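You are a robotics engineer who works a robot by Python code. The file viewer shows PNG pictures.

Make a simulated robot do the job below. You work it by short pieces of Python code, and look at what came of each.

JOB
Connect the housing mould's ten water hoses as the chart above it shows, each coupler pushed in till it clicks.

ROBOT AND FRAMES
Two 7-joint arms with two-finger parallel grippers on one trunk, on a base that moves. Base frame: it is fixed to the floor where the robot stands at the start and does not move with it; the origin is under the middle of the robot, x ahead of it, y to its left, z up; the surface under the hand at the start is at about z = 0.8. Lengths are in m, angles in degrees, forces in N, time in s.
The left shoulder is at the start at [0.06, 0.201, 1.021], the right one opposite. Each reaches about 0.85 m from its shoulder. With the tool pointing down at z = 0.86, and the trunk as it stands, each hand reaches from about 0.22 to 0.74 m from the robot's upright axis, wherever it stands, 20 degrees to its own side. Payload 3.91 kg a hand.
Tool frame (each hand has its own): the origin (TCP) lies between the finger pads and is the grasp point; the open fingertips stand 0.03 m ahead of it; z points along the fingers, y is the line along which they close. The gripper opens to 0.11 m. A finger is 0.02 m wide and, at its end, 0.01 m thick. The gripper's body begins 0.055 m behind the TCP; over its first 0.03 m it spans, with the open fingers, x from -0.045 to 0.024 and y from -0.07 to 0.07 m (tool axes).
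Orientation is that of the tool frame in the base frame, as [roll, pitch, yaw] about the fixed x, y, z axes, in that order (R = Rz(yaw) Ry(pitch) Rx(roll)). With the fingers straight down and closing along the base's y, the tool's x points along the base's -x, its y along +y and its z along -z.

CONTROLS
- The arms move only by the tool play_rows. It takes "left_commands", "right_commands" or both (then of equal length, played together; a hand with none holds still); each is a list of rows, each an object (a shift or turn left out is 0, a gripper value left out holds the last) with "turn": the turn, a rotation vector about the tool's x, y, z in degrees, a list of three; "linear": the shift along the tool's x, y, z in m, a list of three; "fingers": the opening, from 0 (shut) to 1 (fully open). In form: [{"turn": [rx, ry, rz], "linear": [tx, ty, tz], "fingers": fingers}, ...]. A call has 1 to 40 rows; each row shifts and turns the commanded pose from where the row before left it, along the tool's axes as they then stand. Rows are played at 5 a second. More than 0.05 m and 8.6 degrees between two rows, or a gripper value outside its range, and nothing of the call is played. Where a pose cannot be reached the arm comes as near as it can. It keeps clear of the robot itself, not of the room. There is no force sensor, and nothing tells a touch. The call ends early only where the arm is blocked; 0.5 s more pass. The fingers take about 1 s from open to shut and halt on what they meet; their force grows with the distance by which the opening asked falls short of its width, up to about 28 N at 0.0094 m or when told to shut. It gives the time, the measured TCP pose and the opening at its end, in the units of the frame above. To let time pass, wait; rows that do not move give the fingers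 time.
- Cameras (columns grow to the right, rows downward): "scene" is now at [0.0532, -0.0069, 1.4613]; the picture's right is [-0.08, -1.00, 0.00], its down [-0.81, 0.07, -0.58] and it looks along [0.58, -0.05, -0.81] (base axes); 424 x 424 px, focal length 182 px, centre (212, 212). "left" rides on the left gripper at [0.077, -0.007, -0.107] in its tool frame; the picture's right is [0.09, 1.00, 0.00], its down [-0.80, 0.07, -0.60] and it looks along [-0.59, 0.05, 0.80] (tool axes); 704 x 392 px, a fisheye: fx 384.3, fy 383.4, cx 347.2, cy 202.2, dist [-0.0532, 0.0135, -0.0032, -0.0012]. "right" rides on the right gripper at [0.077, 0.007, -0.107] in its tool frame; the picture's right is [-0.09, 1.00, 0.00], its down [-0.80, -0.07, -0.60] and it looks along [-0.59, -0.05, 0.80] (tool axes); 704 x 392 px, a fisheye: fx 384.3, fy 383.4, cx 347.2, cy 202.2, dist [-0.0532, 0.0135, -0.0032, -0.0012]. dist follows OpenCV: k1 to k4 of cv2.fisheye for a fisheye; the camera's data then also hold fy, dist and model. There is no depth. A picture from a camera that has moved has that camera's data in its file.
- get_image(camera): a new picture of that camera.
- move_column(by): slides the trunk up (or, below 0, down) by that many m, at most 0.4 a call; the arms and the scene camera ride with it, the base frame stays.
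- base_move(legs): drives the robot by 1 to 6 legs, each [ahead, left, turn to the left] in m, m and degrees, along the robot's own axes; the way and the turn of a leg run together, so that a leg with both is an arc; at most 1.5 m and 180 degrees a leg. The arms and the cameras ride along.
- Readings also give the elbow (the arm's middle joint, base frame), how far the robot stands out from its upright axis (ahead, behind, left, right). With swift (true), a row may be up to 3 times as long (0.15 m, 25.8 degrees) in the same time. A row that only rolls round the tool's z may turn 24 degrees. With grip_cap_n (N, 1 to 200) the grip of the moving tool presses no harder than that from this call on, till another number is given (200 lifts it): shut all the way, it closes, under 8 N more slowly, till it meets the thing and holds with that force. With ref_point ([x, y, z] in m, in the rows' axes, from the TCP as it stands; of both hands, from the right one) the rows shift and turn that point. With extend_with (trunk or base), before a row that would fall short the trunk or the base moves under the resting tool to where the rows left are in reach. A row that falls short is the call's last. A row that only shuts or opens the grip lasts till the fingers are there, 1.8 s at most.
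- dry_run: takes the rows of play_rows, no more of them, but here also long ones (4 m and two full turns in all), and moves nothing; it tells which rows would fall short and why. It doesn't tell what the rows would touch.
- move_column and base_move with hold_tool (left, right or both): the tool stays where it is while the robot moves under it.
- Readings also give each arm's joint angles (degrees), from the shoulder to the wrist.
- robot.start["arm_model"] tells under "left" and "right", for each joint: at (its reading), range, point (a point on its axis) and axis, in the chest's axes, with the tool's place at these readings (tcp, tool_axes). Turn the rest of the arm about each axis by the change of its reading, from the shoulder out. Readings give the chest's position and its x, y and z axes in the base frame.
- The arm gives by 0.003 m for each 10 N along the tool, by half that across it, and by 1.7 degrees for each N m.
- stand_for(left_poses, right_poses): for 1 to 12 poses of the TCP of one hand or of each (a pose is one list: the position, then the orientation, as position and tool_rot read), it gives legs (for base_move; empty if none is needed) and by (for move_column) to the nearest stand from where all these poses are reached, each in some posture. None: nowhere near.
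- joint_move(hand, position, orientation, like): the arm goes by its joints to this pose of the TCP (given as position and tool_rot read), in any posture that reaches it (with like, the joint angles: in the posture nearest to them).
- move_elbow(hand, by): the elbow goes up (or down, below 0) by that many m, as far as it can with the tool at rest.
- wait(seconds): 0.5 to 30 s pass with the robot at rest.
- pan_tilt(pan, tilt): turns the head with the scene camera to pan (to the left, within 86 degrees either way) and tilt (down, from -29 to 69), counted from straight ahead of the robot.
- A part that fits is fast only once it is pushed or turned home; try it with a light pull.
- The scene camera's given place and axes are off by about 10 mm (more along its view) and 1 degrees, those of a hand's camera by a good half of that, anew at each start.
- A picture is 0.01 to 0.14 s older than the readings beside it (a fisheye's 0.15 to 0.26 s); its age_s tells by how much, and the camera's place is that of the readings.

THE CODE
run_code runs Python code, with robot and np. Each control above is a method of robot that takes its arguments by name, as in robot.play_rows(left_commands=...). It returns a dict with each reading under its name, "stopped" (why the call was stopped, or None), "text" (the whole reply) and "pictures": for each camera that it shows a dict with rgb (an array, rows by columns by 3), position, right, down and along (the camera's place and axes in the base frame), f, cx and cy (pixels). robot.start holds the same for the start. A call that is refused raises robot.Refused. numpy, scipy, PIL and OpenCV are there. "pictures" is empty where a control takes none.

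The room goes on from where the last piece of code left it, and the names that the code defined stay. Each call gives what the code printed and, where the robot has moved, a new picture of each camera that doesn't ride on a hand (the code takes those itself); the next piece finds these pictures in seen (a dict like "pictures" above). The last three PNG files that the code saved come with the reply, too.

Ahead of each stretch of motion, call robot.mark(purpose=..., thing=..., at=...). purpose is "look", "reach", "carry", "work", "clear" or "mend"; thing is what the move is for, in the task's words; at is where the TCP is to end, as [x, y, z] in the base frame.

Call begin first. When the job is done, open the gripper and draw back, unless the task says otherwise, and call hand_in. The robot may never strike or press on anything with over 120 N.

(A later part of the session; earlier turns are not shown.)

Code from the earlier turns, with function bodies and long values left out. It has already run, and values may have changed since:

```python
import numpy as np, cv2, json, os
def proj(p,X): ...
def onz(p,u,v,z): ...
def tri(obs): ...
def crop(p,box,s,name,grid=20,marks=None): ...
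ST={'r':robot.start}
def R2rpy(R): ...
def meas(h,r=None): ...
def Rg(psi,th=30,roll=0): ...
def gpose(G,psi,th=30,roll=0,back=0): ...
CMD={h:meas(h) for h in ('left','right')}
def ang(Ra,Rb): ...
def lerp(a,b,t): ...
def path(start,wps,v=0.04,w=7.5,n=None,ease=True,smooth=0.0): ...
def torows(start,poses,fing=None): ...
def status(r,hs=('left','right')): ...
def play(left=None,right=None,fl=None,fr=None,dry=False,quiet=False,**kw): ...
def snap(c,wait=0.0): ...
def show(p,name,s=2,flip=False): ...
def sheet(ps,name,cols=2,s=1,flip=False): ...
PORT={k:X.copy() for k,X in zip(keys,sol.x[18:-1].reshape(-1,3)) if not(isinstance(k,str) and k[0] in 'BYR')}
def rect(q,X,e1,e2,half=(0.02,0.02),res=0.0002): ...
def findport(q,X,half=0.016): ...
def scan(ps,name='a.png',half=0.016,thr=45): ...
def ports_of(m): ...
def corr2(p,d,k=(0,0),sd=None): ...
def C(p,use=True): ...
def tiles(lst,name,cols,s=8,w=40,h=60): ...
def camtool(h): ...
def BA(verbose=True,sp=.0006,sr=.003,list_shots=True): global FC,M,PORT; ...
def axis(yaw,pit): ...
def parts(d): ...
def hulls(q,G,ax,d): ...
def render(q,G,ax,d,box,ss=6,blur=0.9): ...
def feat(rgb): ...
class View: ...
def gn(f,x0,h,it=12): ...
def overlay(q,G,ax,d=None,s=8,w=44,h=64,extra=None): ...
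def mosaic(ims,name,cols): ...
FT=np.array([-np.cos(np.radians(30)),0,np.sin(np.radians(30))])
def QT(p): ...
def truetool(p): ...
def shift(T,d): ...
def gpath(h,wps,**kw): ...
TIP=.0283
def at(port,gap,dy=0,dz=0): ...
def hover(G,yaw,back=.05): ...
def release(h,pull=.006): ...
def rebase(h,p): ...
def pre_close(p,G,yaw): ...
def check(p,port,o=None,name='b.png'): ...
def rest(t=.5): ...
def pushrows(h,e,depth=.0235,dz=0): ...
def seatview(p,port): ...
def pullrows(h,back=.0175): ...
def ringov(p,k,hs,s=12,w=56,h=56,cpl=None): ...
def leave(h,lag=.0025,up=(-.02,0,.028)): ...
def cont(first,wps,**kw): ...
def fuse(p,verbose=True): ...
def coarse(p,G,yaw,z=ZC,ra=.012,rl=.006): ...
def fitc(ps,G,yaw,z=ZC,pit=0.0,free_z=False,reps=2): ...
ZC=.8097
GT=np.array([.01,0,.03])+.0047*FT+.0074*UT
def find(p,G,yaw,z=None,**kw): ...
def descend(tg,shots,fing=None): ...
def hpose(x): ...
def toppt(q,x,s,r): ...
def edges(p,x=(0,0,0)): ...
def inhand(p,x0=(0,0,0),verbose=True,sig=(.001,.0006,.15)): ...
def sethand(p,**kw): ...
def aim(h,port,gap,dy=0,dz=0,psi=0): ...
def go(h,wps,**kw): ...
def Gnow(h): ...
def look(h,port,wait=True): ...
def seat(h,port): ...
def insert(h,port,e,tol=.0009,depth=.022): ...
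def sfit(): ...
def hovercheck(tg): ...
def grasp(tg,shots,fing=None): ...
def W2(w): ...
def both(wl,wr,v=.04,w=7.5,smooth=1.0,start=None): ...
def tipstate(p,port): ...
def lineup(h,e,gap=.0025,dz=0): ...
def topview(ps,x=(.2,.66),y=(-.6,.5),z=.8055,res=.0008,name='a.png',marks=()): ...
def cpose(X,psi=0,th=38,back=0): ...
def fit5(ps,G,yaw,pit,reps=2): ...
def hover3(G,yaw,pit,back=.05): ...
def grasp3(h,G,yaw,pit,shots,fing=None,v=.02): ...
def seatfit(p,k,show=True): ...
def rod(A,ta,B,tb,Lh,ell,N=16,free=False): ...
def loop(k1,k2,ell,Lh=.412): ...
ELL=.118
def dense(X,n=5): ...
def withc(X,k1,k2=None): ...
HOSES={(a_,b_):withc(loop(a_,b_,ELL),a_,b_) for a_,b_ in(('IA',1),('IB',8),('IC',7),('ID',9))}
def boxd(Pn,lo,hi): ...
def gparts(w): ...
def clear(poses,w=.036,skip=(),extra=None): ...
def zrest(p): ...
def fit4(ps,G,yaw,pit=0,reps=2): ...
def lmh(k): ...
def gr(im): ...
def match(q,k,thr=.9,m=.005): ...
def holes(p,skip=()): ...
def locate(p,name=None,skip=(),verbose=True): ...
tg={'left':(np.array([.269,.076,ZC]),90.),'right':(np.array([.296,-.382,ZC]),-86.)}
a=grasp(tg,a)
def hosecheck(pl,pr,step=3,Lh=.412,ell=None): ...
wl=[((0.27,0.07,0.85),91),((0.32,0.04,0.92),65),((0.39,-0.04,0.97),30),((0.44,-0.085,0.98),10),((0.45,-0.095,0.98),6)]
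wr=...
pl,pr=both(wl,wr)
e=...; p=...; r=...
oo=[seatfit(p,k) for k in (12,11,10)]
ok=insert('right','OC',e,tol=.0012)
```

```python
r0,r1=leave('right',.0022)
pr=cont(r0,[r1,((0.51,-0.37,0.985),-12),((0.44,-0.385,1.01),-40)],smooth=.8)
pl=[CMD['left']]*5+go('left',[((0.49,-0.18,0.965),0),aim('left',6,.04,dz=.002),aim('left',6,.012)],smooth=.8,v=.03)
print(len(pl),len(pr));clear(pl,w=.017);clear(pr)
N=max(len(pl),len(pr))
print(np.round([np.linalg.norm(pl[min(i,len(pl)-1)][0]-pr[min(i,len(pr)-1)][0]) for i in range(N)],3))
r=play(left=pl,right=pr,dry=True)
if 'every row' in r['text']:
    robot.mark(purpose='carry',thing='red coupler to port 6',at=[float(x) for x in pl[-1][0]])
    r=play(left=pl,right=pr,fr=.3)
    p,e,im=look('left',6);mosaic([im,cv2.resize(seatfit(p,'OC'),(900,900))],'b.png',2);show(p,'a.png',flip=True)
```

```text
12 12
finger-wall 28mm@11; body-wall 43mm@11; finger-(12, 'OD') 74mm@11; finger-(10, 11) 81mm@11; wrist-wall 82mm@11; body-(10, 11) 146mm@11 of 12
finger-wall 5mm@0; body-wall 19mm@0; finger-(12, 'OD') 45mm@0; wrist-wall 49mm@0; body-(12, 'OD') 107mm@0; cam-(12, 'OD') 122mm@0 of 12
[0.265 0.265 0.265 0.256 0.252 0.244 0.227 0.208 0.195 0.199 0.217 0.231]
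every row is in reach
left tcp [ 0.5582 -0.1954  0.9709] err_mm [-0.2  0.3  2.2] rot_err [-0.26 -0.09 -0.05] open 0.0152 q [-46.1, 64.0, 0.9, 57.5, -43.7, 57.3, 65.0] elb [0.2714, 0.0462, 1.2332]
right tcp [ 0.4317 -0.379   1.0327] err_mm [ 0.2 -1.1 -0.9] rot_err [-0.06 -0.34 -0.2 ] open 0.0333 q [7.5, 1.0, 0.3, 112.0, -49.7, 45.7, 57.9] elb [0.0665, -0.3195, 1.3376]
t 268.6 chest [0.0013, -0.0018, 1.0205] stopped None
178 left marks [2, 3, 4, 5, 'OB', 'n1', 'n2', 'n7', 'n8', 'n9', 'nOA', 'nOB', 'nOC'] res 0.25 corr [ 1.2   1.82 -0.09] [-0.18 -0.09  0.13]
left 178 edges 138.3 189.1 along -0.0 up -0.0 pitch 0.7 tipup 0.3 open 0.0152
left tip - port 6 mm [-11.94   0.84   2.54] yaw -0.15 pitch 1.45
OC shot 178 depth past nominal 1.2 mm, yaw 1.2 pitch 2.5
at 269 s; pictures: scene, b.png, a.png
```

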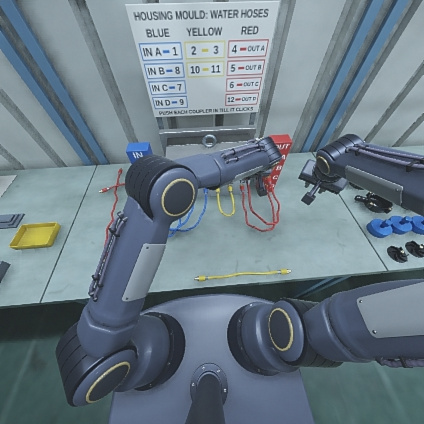

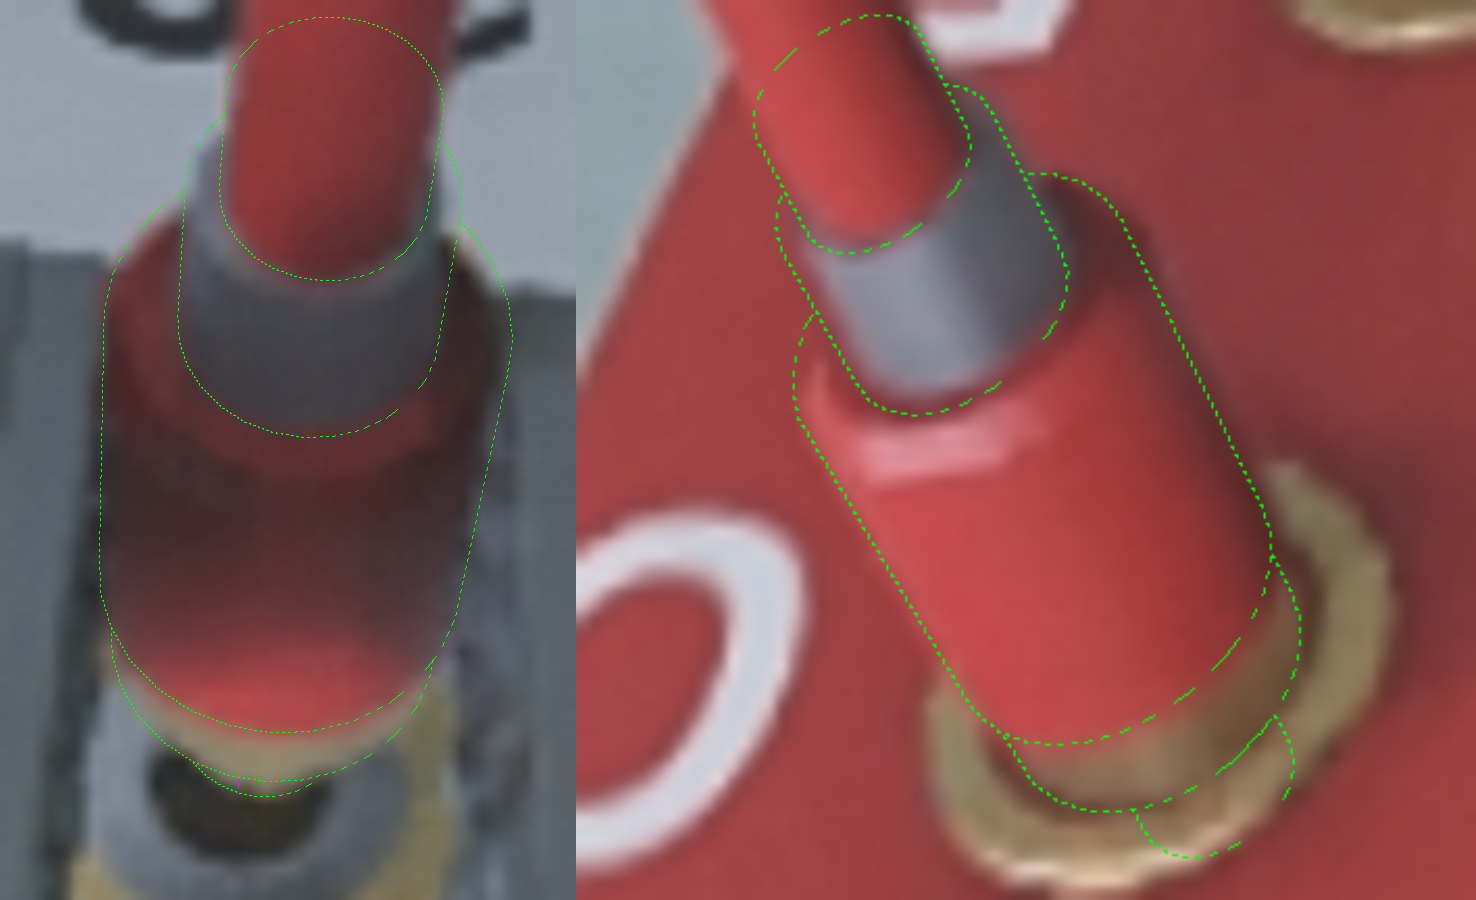

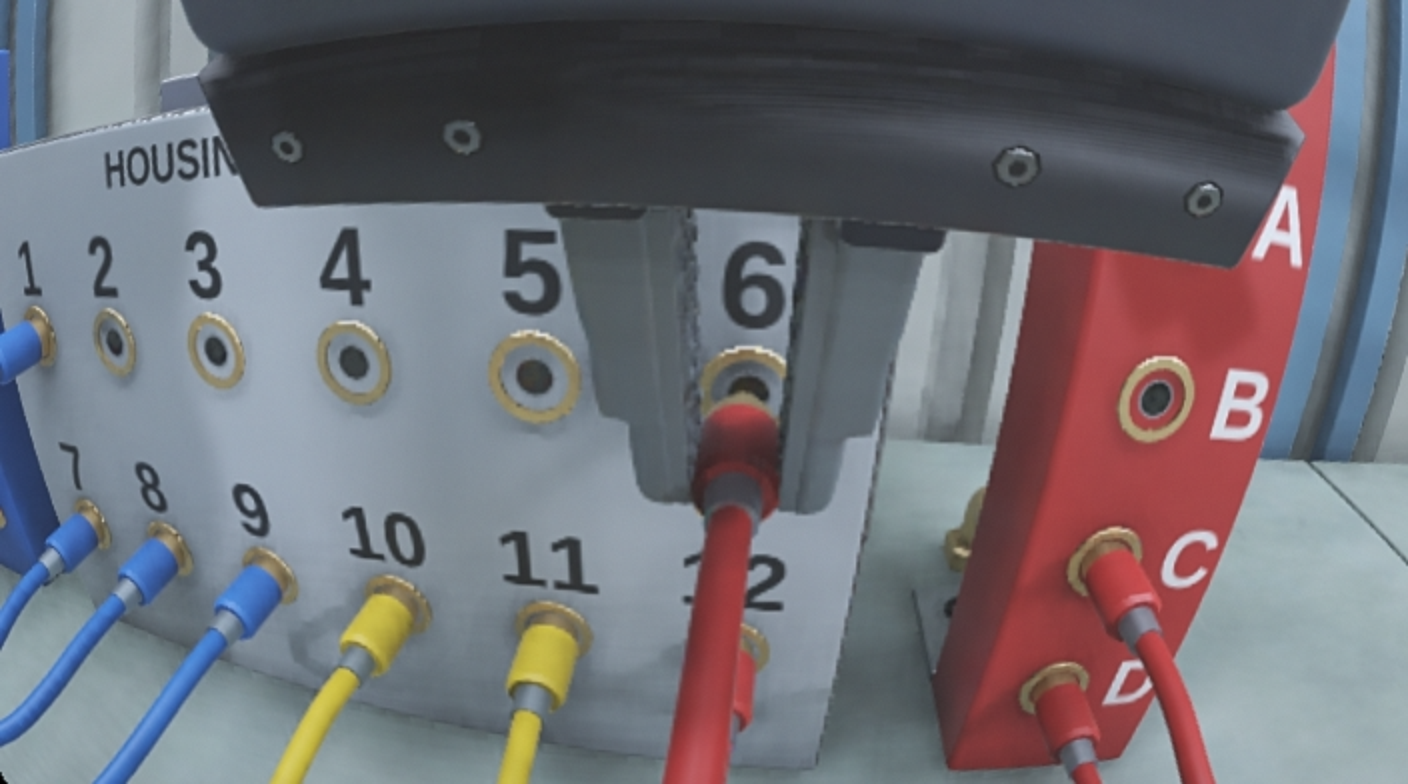

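```python
robot.mark(purpose='work',thing='red coupler into port 6',at=[float(x) for x in aim('left',6,-.012)[0]])
ok=insert('left',6,e,tol=.0012);print(ok)
HOSES[(6,'OC')]=withc(loop(6,'OC',ELL),6,'OC');X=HOSES[(6,'OC')];print(np.round(X.min(0),3),np.round(X.max(0),3))
```

```text
179 left marks [2, 3, 4, 5, 'OB', 'n2', 'n5', 'n7', 'n8', 'n9', 'nOA', 'nOB', 'nOC'] res 0.26 corr [2.01 0.67 0.58] [-0.15 -0.15 -0.03]
left 179 edges 138.6 189.1 along -0.0 up -0.0 pitch 0.4 tipup 0.2 open 0.0152
left tip - port 6 mm [-1.45  0.06 -1.24] yaw -0.16 pitch -0.36
left 180 edges 137.1 189.4 along -0.0 up 0.0 pitch 1.9 tipup 0.9 open 0.0152
left tip - port 6 mm [10.58  0.07 -0.01] yaw 0.01 pitch -1.71
lag 11.4
left 181 edges 137.2 189.4 along -0.0 up -0.0 pitch 1.8 tipup 0.9 open 0.0152
left tip - port 6 mm [10.44  0.15  0.14] yaw -0.14 pitch -0.23
moved under the pull -0.1 mm
True
[ 0.427 -0.308  0.836] [ 0.606 -0.183  0.945]
at 273 s; pictures: scene, b.png
```

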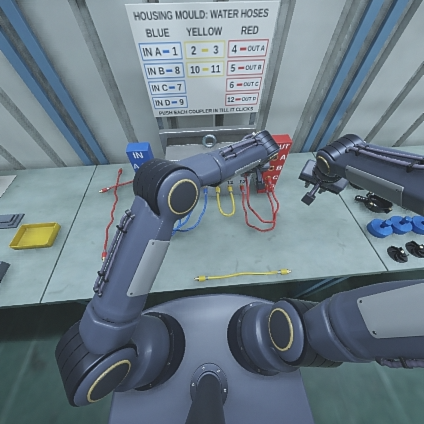

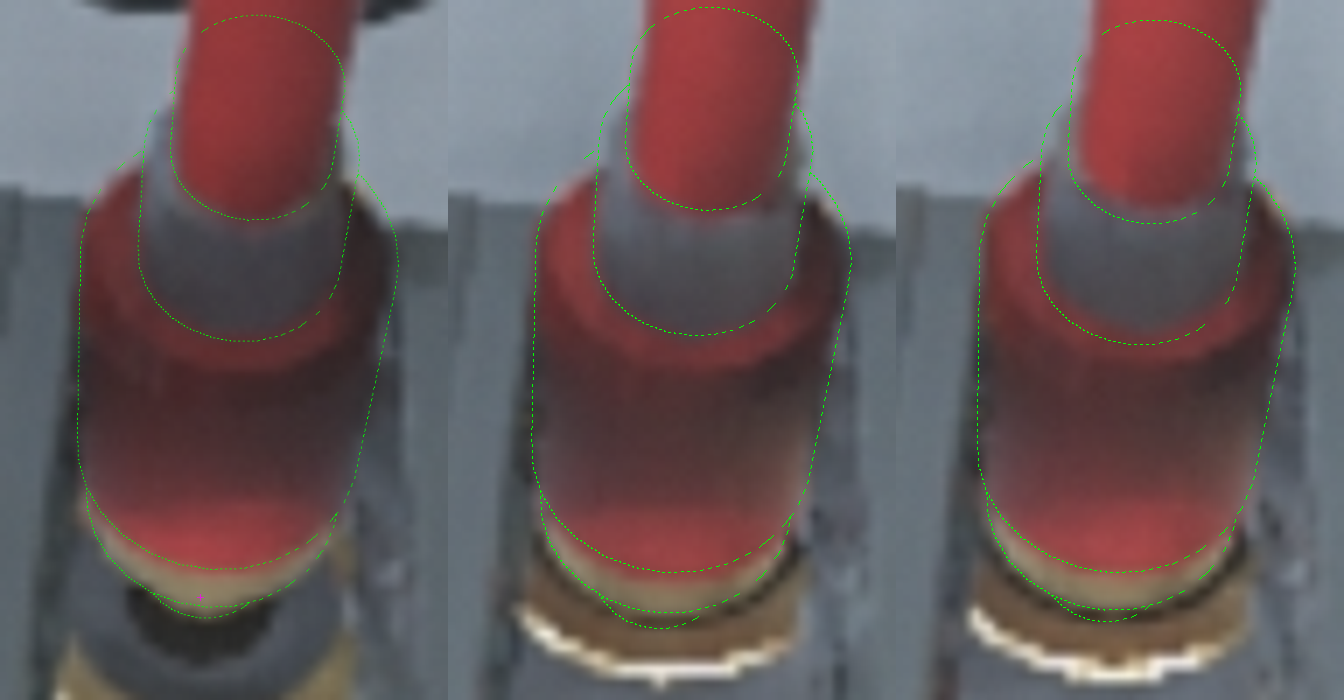

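```python
tg={'left':(np.array([.240,-.001,ZC]),90.)}
r0,r1=leave('left',.0022)
pl=cont(r0,[r1,((0.48,-0.14,1.01),10),((0.32,-0.04,0.94),55),hover(*tg['left'])],smooth=.8)
clear(pl)
pg=cont(pl,[tg['left']],v=.02)
r=play(left=pg,dry=True)
for psi in (80,70):
    pg=cont(cont(r0,[r1,((0.48,-0.14,1.01),10),((0.32,-0.04,0.94),55),hover(tg['left'][0],psi)],smooth=.8),[(tg['left'][0],psi)],v=.02)
    r=play(left=pg,dry=True)
```

```text
finger-wall 6mm@0; finger-(6, 'OC') 13mm@0; body-wall 20mm@0; body-(6, 'OC') 60mm@0; wrist-wall 61mm@0; finger-(12, 'OD') 73mm@0 of 19
every row is in reach
every row is in reach
every row is in reach
at 273 s; pictures: scene
```

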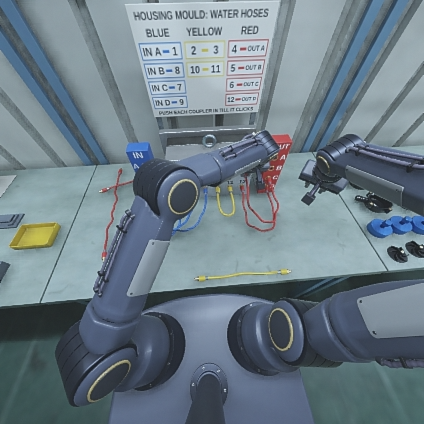

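```python
robot.mark(purpose='reach',thing='yellow hose for 2 - 3, first coupler',at=[float(x) for x in pl[-1][0]])
r=play(left=pl,fl=.32)
a=hovercheck(tg);print(tg)
```

```text
left tcp [ 0.2386 -0.0384  0.8782] err_mm [-1.4 -1.4  1.6] rot_err [ 0.   -0.35 -0.1 ] open 0.0353 q [-71.9, 52.7, -12.6, 107.4, -14.0, 65.9, 161.2] elb [0.1422, 0.0319, 1.3014]
t 277.5 chest [0.0015, -0.0013, 1.0206] stopped None
no ports seen
  cam-cmd [-1.7 -2.4  1.7] read-cmd [-1.3 -1.4  1.2]
fit [0.2396 0.0013 0.8097] yaw 89.6 pitch 0.0 rms 0.83
{'left': (array([0.2396, 0.0013, 0.8097]), np.float64(89.60841093977322))}
at 278 s; pictures: scene, a.png, b.png
```

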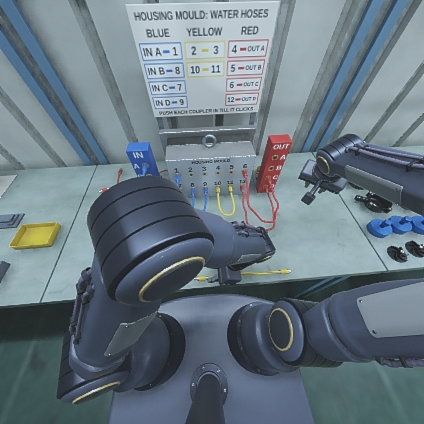

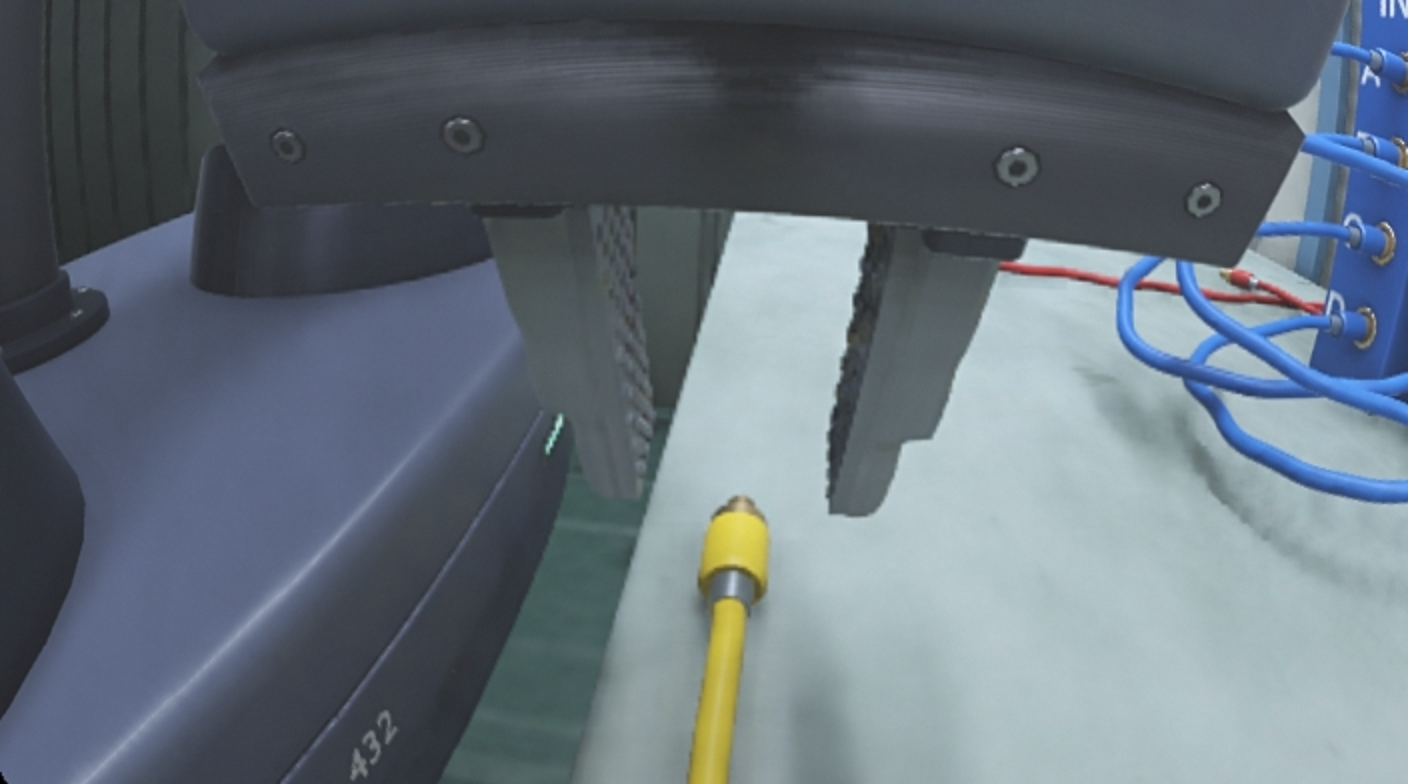

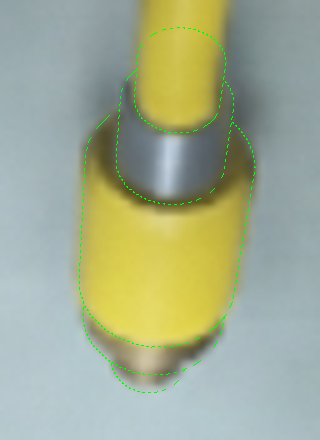

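```python
a=grasp(tg,a)
print(ST['r']['text'])
```

```text
no ports seen
  cam-cmd [-0.2  0.3  0.7] read-cmd [ 0.7 -0.1  0.6]
fit [0.2393 0.0015 0.8097] yaw 89.7 pitch 0.0 rms 0.97
left 183 edges 138.2 187.6 along -0.2 up -0.4 pitch -0.6 tipup -0.7 open 0.0353
left coupler - grip: along 0.3 across 0.3 up -0.4
left 184 edges 139.8 188.4 along -0.1 up -0.1 pitch -1.1 tipup -0.6 open 0.0152
clock: 281.2
left_position: [0.2401, -0.0095, 0.8323]
left_tool_rot: [-179.8, 29.9, -90.1]
left_opening: 0.0152
left_joint angles: [-74.7, 58.2, -19.5, 112.9, -9.9, 54.8, 156.3]
left_elbow: [0.1371, 0.0027, 1.2836]
right_position: [0.432, -0.378, 1.0348]
right_tool_rot: [179.9, 30.2, 139.8]
right_opening: 0.0333
right_joint angles: [7.6, 1.1, 0.2, 111.9, -49.6, 45.7, 57.6]
right_elbow: [0.0654, -0.3176, 1.3389]
left joints allow a turn about the tool's z of: [360.0, -40.0]
trunk travel left (down, up): [-0.465, 0.125]
robot x, y, heading: [-0.0009, -0.0024, -0.1]
stands out: [0.467, 0.287, 0.29, 0.417]
chest position: [0.0006, -0.0019, 1.0219]
chest axes: [[1.0, 0.0, -0.001], [0.0, 1.0, 0.0013], [0.001, -0.0013, 1.0]]
head pan, tilt: [-4.8, 54.2]
at 281 s; pictures: scene, b.png
```

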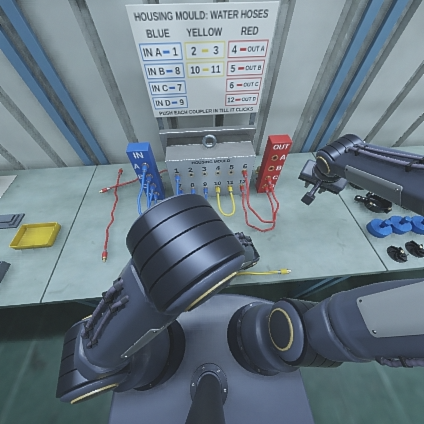

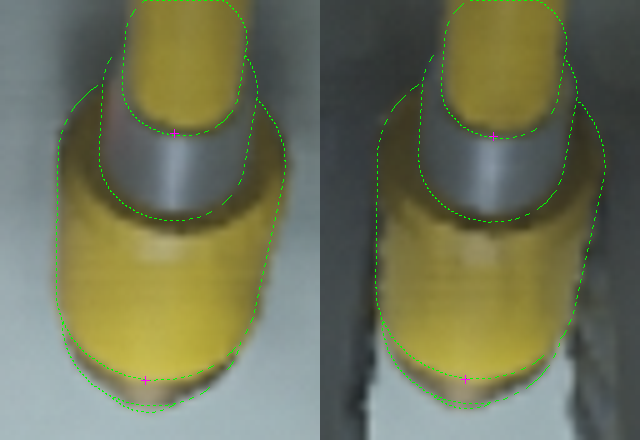

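```python
pl=go('left',[((0.255,0.0,0.85),88),((0.33,-0.005,0.92),76),((0.41,-0.01,0.96),54),((0.48,0.005,0.96),26),aim('left',2,.04,dz=.003),aim('left',2,.012)],smooth=.8)
clear(pl,w=.017)
for q in pl[::2]:
    g=q[0]+q[1]@GT;ax=q[1]@FT;print(np.round(g,3),np.round(g-.31*ax,3))
r=play(left=pl,dry=True)
if 'every row' in r['text']:
    robot.mark(purpose='carry',thing='yellow coupler to port 2',at=[float(x) for x in pl[-1][0]])
    r=play(left=pl)
    p,e,im=look('left',2);mosaic([im,cv2.resize(seatfit(p,1),(900,900))],'b.png',2);show(p,'a.png',flip=True)
```

```text
finger-('IA', 1) 23mm@15; finger-wall 28mm@15; body-wall 48mm@15; body-('IA', 1) 69mm@15; finger-('IB', 8) 74mm@15; finger-('IC', 7) 81mm@15 of 16
[0.246 0.001 0.827] [ 0.24  -0.309  0.827]
[ 0.294 -0.003  0.886] [ 0.25  -0.309  0.886]
[ 0.349 -0.006  0.929] [ 0.247 -0.299  0.929]
[ 0.401 -0.009  0.954] [ 0.229 -0.267  0.954]
[ 0.44  -0.003  0.96 ] [ 0.209 -0.21   0.96 ]
[0.477 0.004 0.959] [ 0.201 -0.138  0.959]
[0.511 0.012 0.954] [ 0.209 -0.056  0.951]
[0.552 0.019 0.947] [0.242 0.017 0.941]
every row is in reach
left tcp [0.5571 0.0228 0.9668] err_mm [-0.9  3.1 -1.9] rot_err [ 0.   -0.05  0.2 ] open 0.0152 q [-36.5, 39.2, -11.7, 93.6, -43.2, 35.0, 56.5] elb [0.2338, 0.1725, 1.311]
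t 284.9 chest [0.0025, -0.0018, 1.0209] stopped None
185 left marks [3, 4, 5, 'n5', 'n7', 'n9', 'n12'] res 0.26 corr [ 0.46  0.81 -0.16] [-0.08 -0.02  0.12]
left 185 edges 140.0 188.4 along -0.1 up -0.1 pitch -1.3 tipup -0.7 open 0.0152
left tip - port 2 mm [-12.01   2.84  -1.21] yaw 0.35 pitch -0.04
1 shot 185 depth past nominal 1.8 mm, yaw -0.4 pitch 2.4
at 285 s; pictures: scene, b.png, a.png
```

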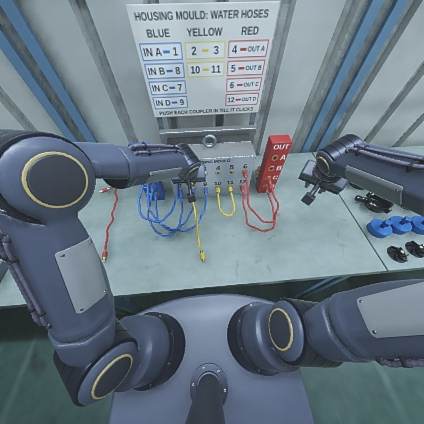

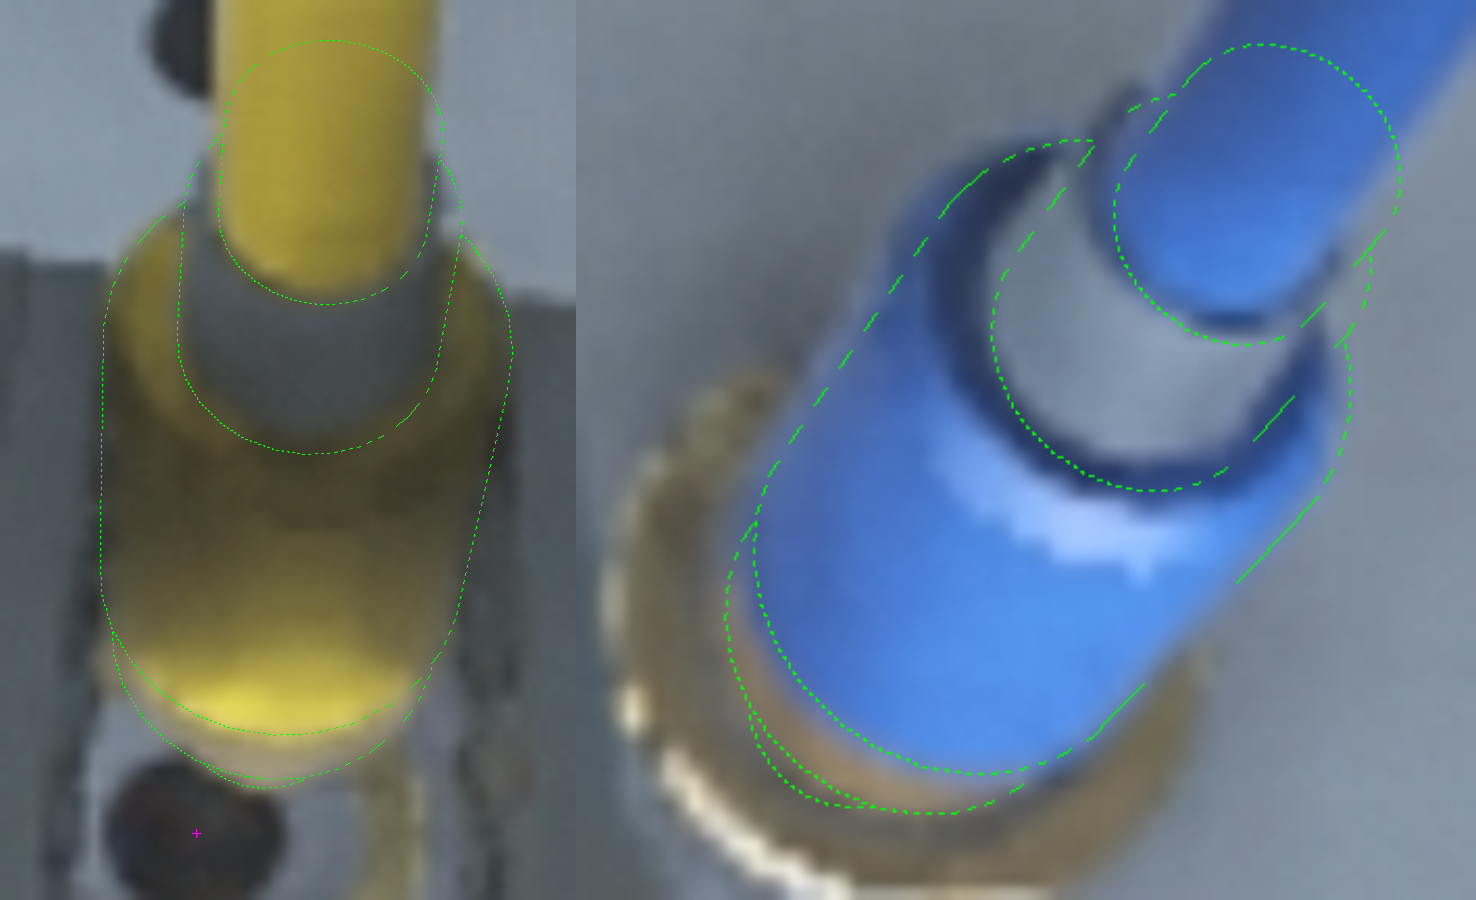

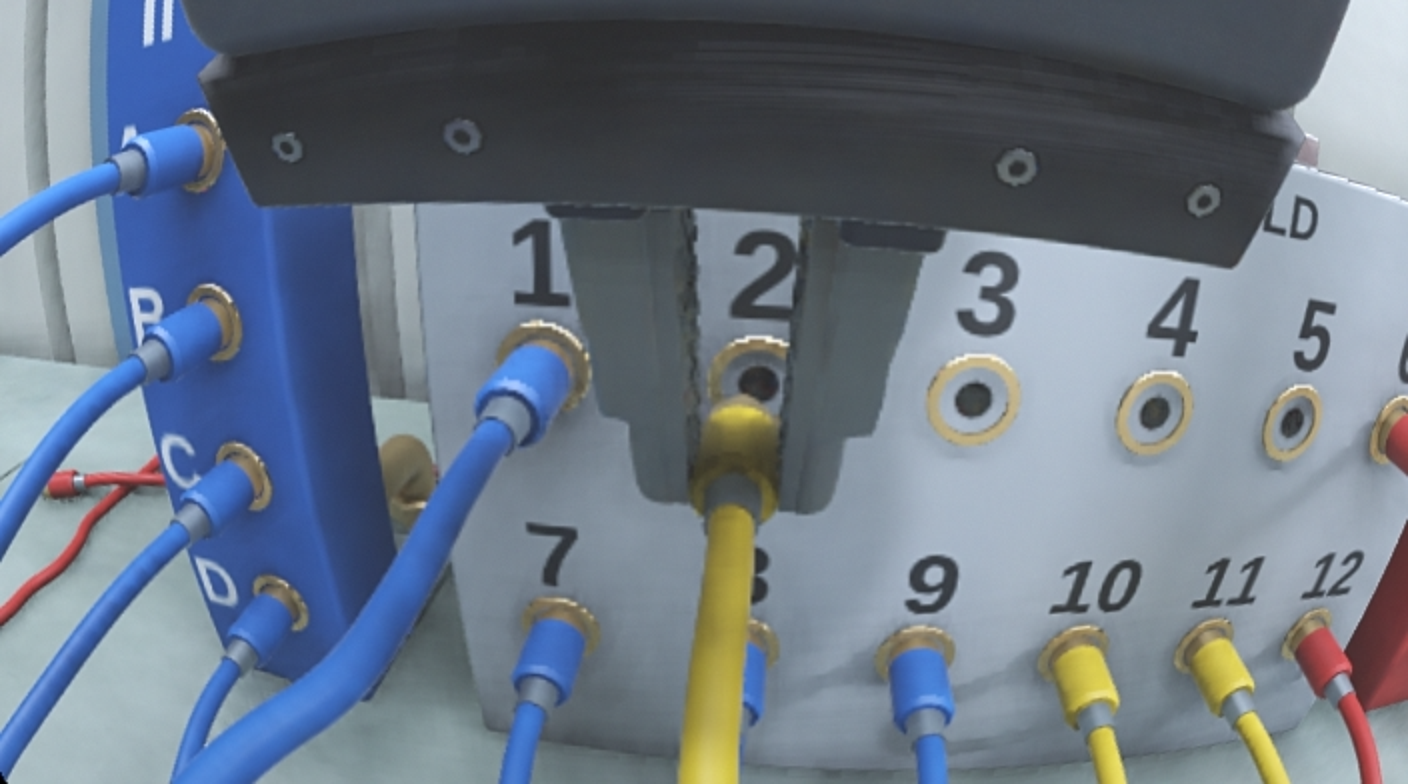

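```python
oo=[seatfit(p,k) for k in ('IA','IB','IC','ID',7,12)]
robot.mark(purpose='work',thing='yellow coupler into port 2',at=[float(x) for x in aim('left',2,-.012)[0]])
ok=insert('left',2,e,tol=.0012);print(ok)
mosaic(oo,'a.png',3)
```

```text
IA shot 185 depth past nominal 1.5 mm, yaw -2.5 pitch 2.2
IB shot 185 depth past nominal 0.2 mm, yaw 0.4 pitch 1.2
IC shot 185 depth past nominal -0.5 mm, yaw 1.4 pitch -0.8
ID shot 185 depth past nominal -0.8 mm, yaw 2.1 pitch -0.4
7 shot 185 depth past nominal 1.6 mm, yaw 0.4 pitch 3.0
12 shot 185 depth past nominal 0.4 mm, yaw 1.1 pitch 3.0
186 left marks [3, 4, 5, 'n1', 'n5', 'n7', 'n12'] res 0.2 corr [-0.46  0.5  -0.39] [-0.15 -0.08  0.11]
left 186 edges 139.9 188.5 along -0.1 up -0.0 pitch -1.1 tipup -0.6 open 0.0152
left tip - port 2 mm [-1.16  0.33 -0.87] yaw 0.34 pitch 0.12
left 187 edges 138.8 188.9 along -0.0 up -0.0 pitch 0.1 tipup 0.0 open 0.0152
left tip - port 2 mm [10.83  0.05 -0.1 ] yaw 0.42 pitch -1.26
lag 11.2
left 188 edges 139.0 189.0 along 0.0 up 0.0 pitch 0.0 tipup 0.0 open 0.0152
left tip - port 2 mm [10.63  0.11  0.04] yaw 0.26 pitch 0.31
moved under the pull -0.2 mm
True
at 290 s; pictures: scene, b.png, a.png
```

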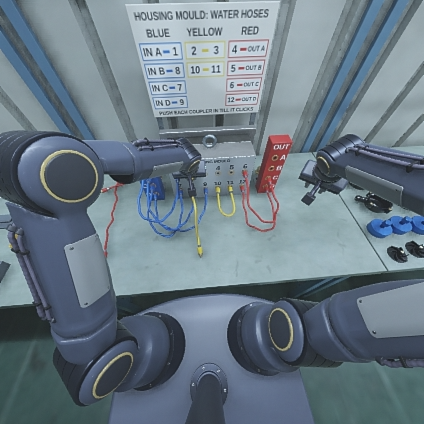

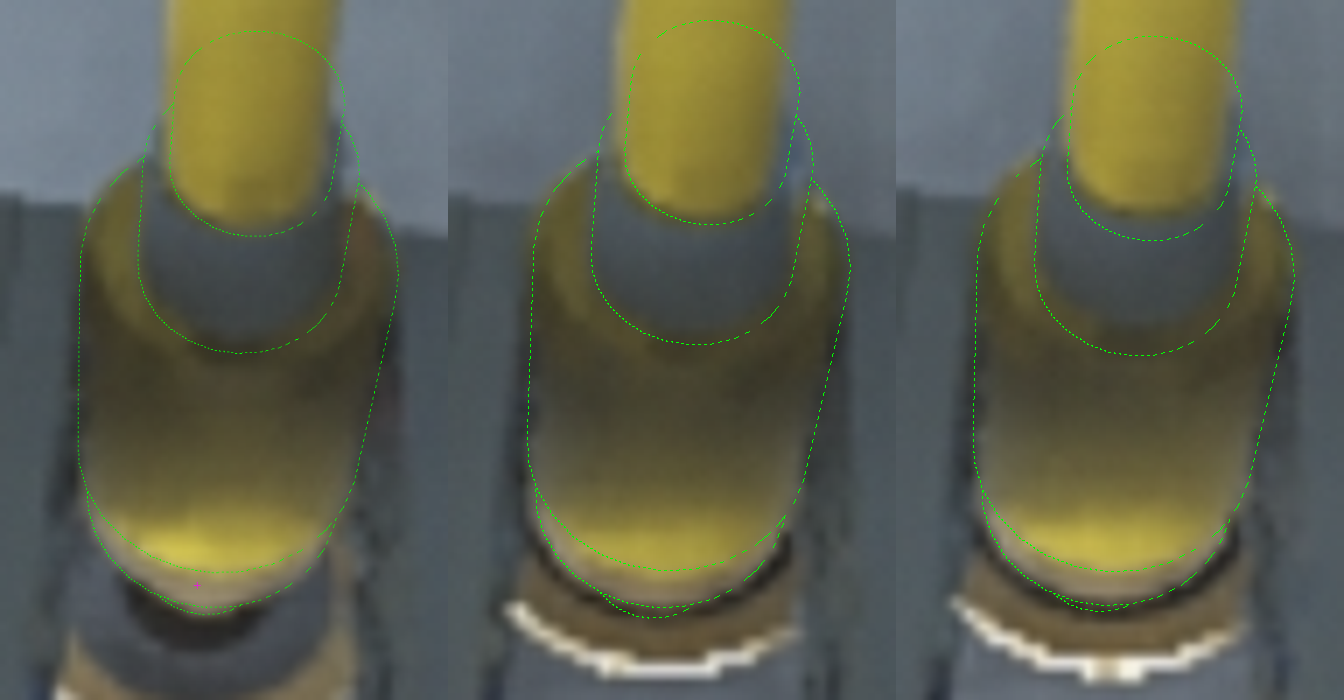

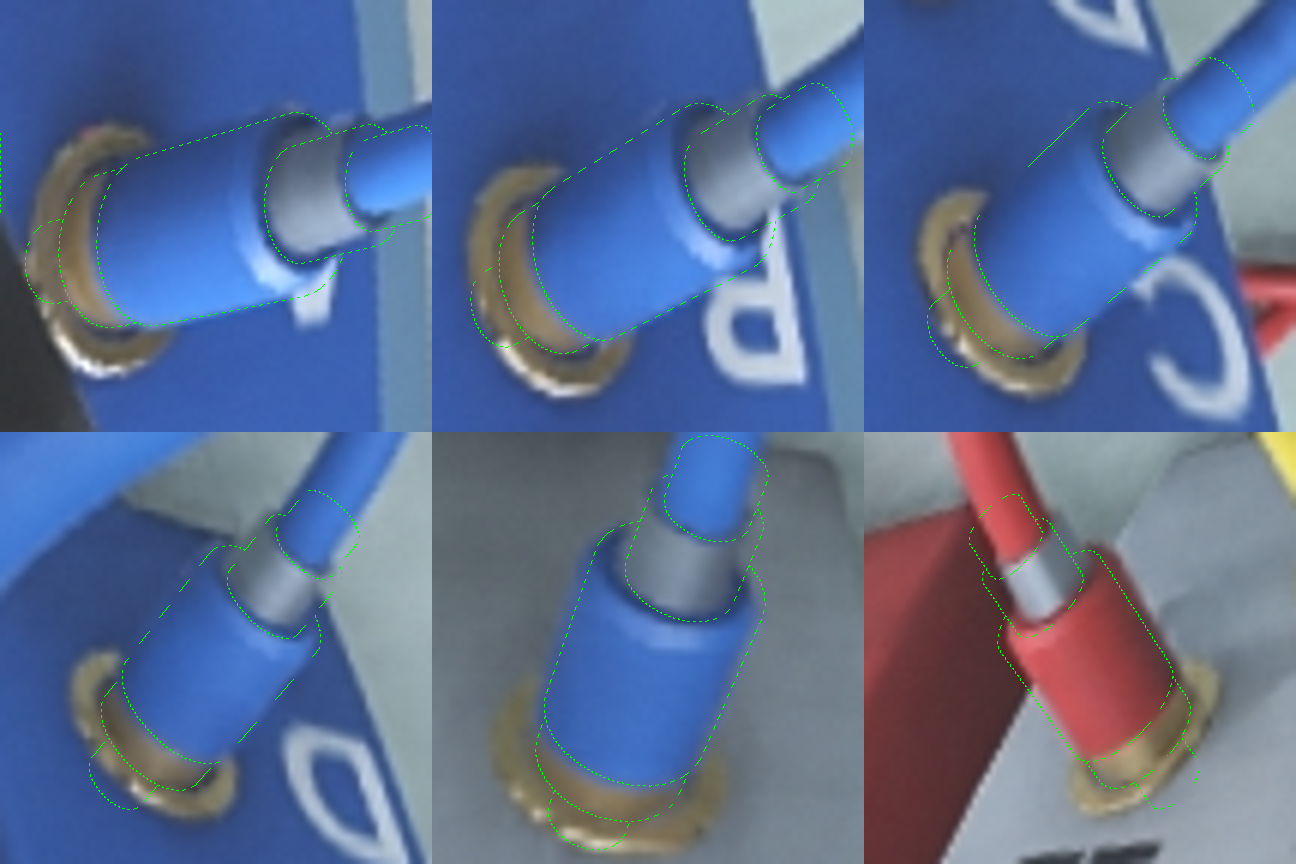

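```python
sc=snap('scene');crop(sc,(160,190,240,280),10,'a.png',grid=10)
for ell in (.25,.2,.16,.14,.118):
    X=rod(PORT[2]-[.036,0,0],[-1,0,-.04],[0,0,0],[0,0,0],.27,ell,free=True)
    d=X[-1]-X[-2];print(ell,np.round(X[-1],3),np.round(np.degrees(np.arctan2(-d[2],-d[0])),1),np.round(proj(C(sc),X[-1]),1))
```

```text
0.25 [0.31 0.02 0.89] 15.1 [193.9 249.9]
0.2 [0.322 0.02  0.853] 26.2 [194.8 251.1]
0.16 [0.348 0.02  0.805] 41.1 [195.7 249.7]
0.14 [0.347 0.02  0.805] 38.7 [195.7 249.9]
0.118 [0.346 0.02  0.805] 33.7 [195.7 250.2]
at 290 s; pictures: a.png
```

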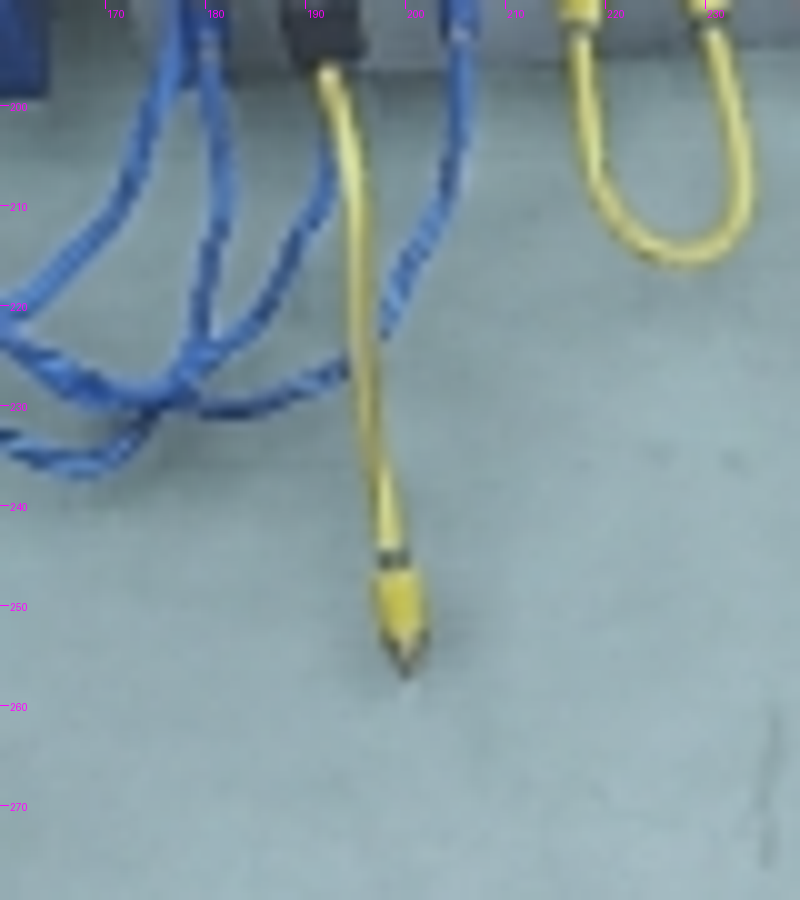

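```python
G=onz(C(sc),199.2,249.5,.821);print(G, onz(C(sc),200,257,.804),onz(C(sc),198.4,244.5,.832))
Yf=withc(rod(PORT[2]-[.036,0,0],[-1,0,-.04],G+[.018,0.002,.012],[.82,.1,.57],.246,.16),2)
yaw,pit=-173.,-33.
r0,r1=leave('left',.0022)
pl=cont(r0,[r1,((0.48,0.0,1.0),-40,22),((0.39,0.0,0.95),-115,8),hover3(G,yaw,pit,.06)],smooth=.8,w=8.2)
clear(pl,extra={'Y':Yf});clear(pl[5:],extra={'Y':Yf})
pg=cont(pl,[(G,yaw,30+pit)],v=.02);clear(pg[len(pl):],extra={'Y':Yf})
r=play(left=pg,dry=True);print(len(pl))
```

```text
[0.3409 0.0055 0.821 ] [0.3185 0.0046 0.804 ] [0.356  0.0071 0.832 ]
finger-wall 6mm@0; finger-Y 11mm@2; finger-('IA', 1) 17mm@0; body-wall 32mm@0; body-Y 60mm@0; body-('IA', 1) 62mm@0 of 27
finger-Y 31mm@0; finger-('IA', 1) 43mm@0; finger-wall 49mm@0; body-wall 79mm@0; cam-Y 90mm@21; body-Y 103mm@13 of 22
finger-Y 16mm@3; cam-Y 37mm@3; body-Y 54mm@3; cam-('IA', 1) 59mm@3; finger-('ID', 9) 89mm@3; body-('IA', 1) 92mm@3 of 4
every row is in reach
27
at 290 s; pictures: scene
```

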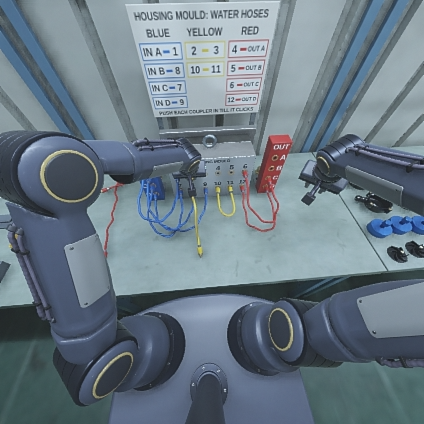

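```python
tp=[gpose(*w) if len(w)==3 else w for w in [((0.48,0.0,1.0),-40,22),((0.39,0.0,0.95),-115,8),(G,yaw,30+pit),((0.35,-0.02,0.87),-160,12),((0.41,-0.085,0.935),-90,28),((0.47,-0.08,0.95),-45,30),((0.53,-0.045,0.95),-8,30),((0.59,-0.034,0.945),0,30)]]
r=play(left=tp,dry=True)
if 'every row' in r['text']:
    robot.mark(purpose='reach',thing='yellow hose 2 - 3, free coupler',at=[float(x) for x in pl[-1][0]])
    r=play(left=pl,fl=.32)
    rest();p=fuse(snap('left'));show(p,'a.png',flip=True)
    mosaic([overlay(C(p),G,axis(*np.radians([yaw,pit])),w=90,h=120,s=6)],'b.png',1)
```

```text
every row is in reach
left tcp [0.3348 0.0072 0.9063] err_mm [ 0.6  2.5 -0.4] rot_err [ 0. -0. -0.] open 0.0351 q [-10.2, 37.6, 36.4, 117.1, -48.2, 56.2, -94.1] elb [0.2634, 0.2584, 1.2849]
t 295.4 chest [0.002, -0.0008, 1.0197] stopped None
no ports seen
  cam-cmd [ 0.8  1.4 -1.2] read-cmd [ 0.7  2.4 -0.2]
at 296 s; pictures: scene, a.png, b.png
```

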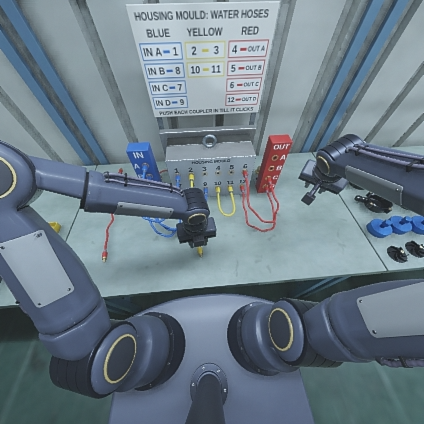

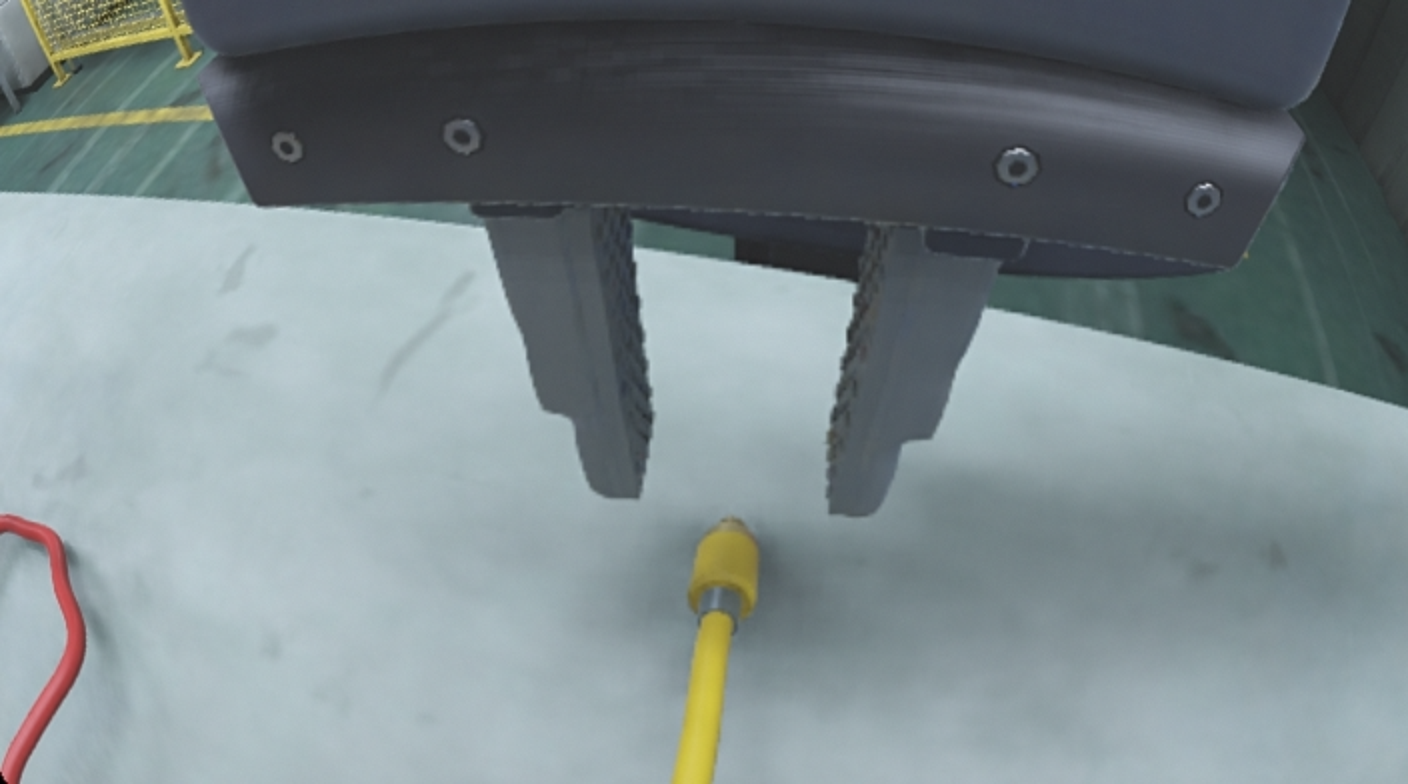

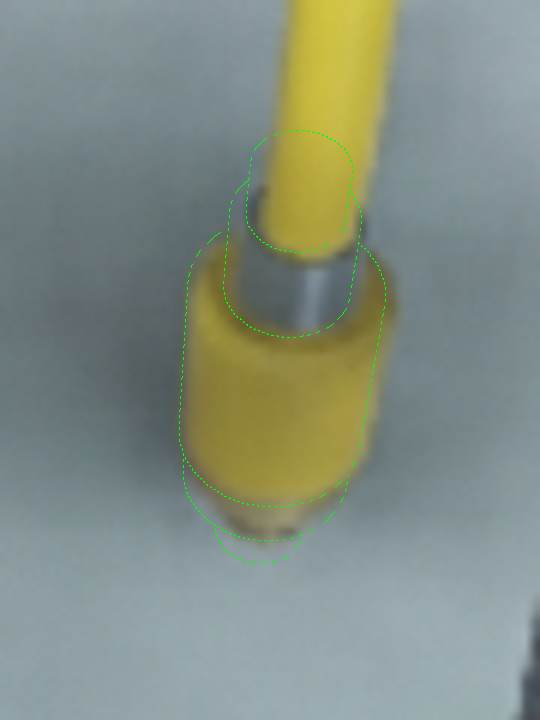

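```python
g4,y4,p4,im4=fit4([p],G,yaw,pit-4,reps=3)
g5,y5,p5,im5=fit5([p],g4,y4,p4)
print(proj(C(sc),g4),proj(C(sc),g4+TIP*axis(*np.radians([y4,p4]))))
print(tri([(C(sc),199.2,249.5),(C(p),*proj(C(p),g4))]))
mosaic(im4+im5,'b.png',2)
```

```text
fit4 [0.3411 0.0048 0.8204] [-174.1318  -35.4394] rms 0.68
fit5 [0.3406 0.0047 0.8191] [-174.1908  -35.3191] rms 0.68
[199.3886 249.5101] [200.5876 257.0546]
(array([0.3411, 0.0052, 0.8207]), [array([ 0.1, -0. ]), array([-0.6, -0. ])])
at 296 s; pictures: b.png
```

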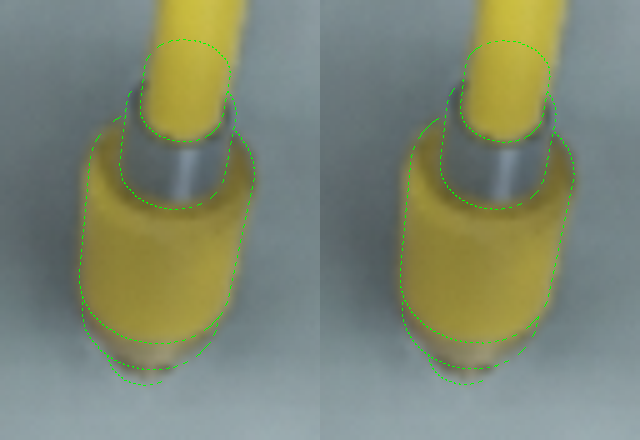

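```python
q=grasp3('left',g4,y4,p4,[p])
```

```text
no ports seen
  cam-cmd [-0.6 -1.4  1.2] read-cmd [-0.2  0.2  2.3]
left 191 edges 139.3 192.7 along 1.0 up 0.8 pitch 3.3 tipup 2.4 open 0.0351
fit5 [0.3413 0.0049 0.8208] [-174.3482  -37.7154] rms 1.19
coupler - grip: along -0.2 across -0.7 up -1.0
left 192 edges 137.0 191.7 along 0.6 up 0.5 pitch 4.3 tipup 2.6 open 0.0153
at 299 s; pictures: scene, b.png
```

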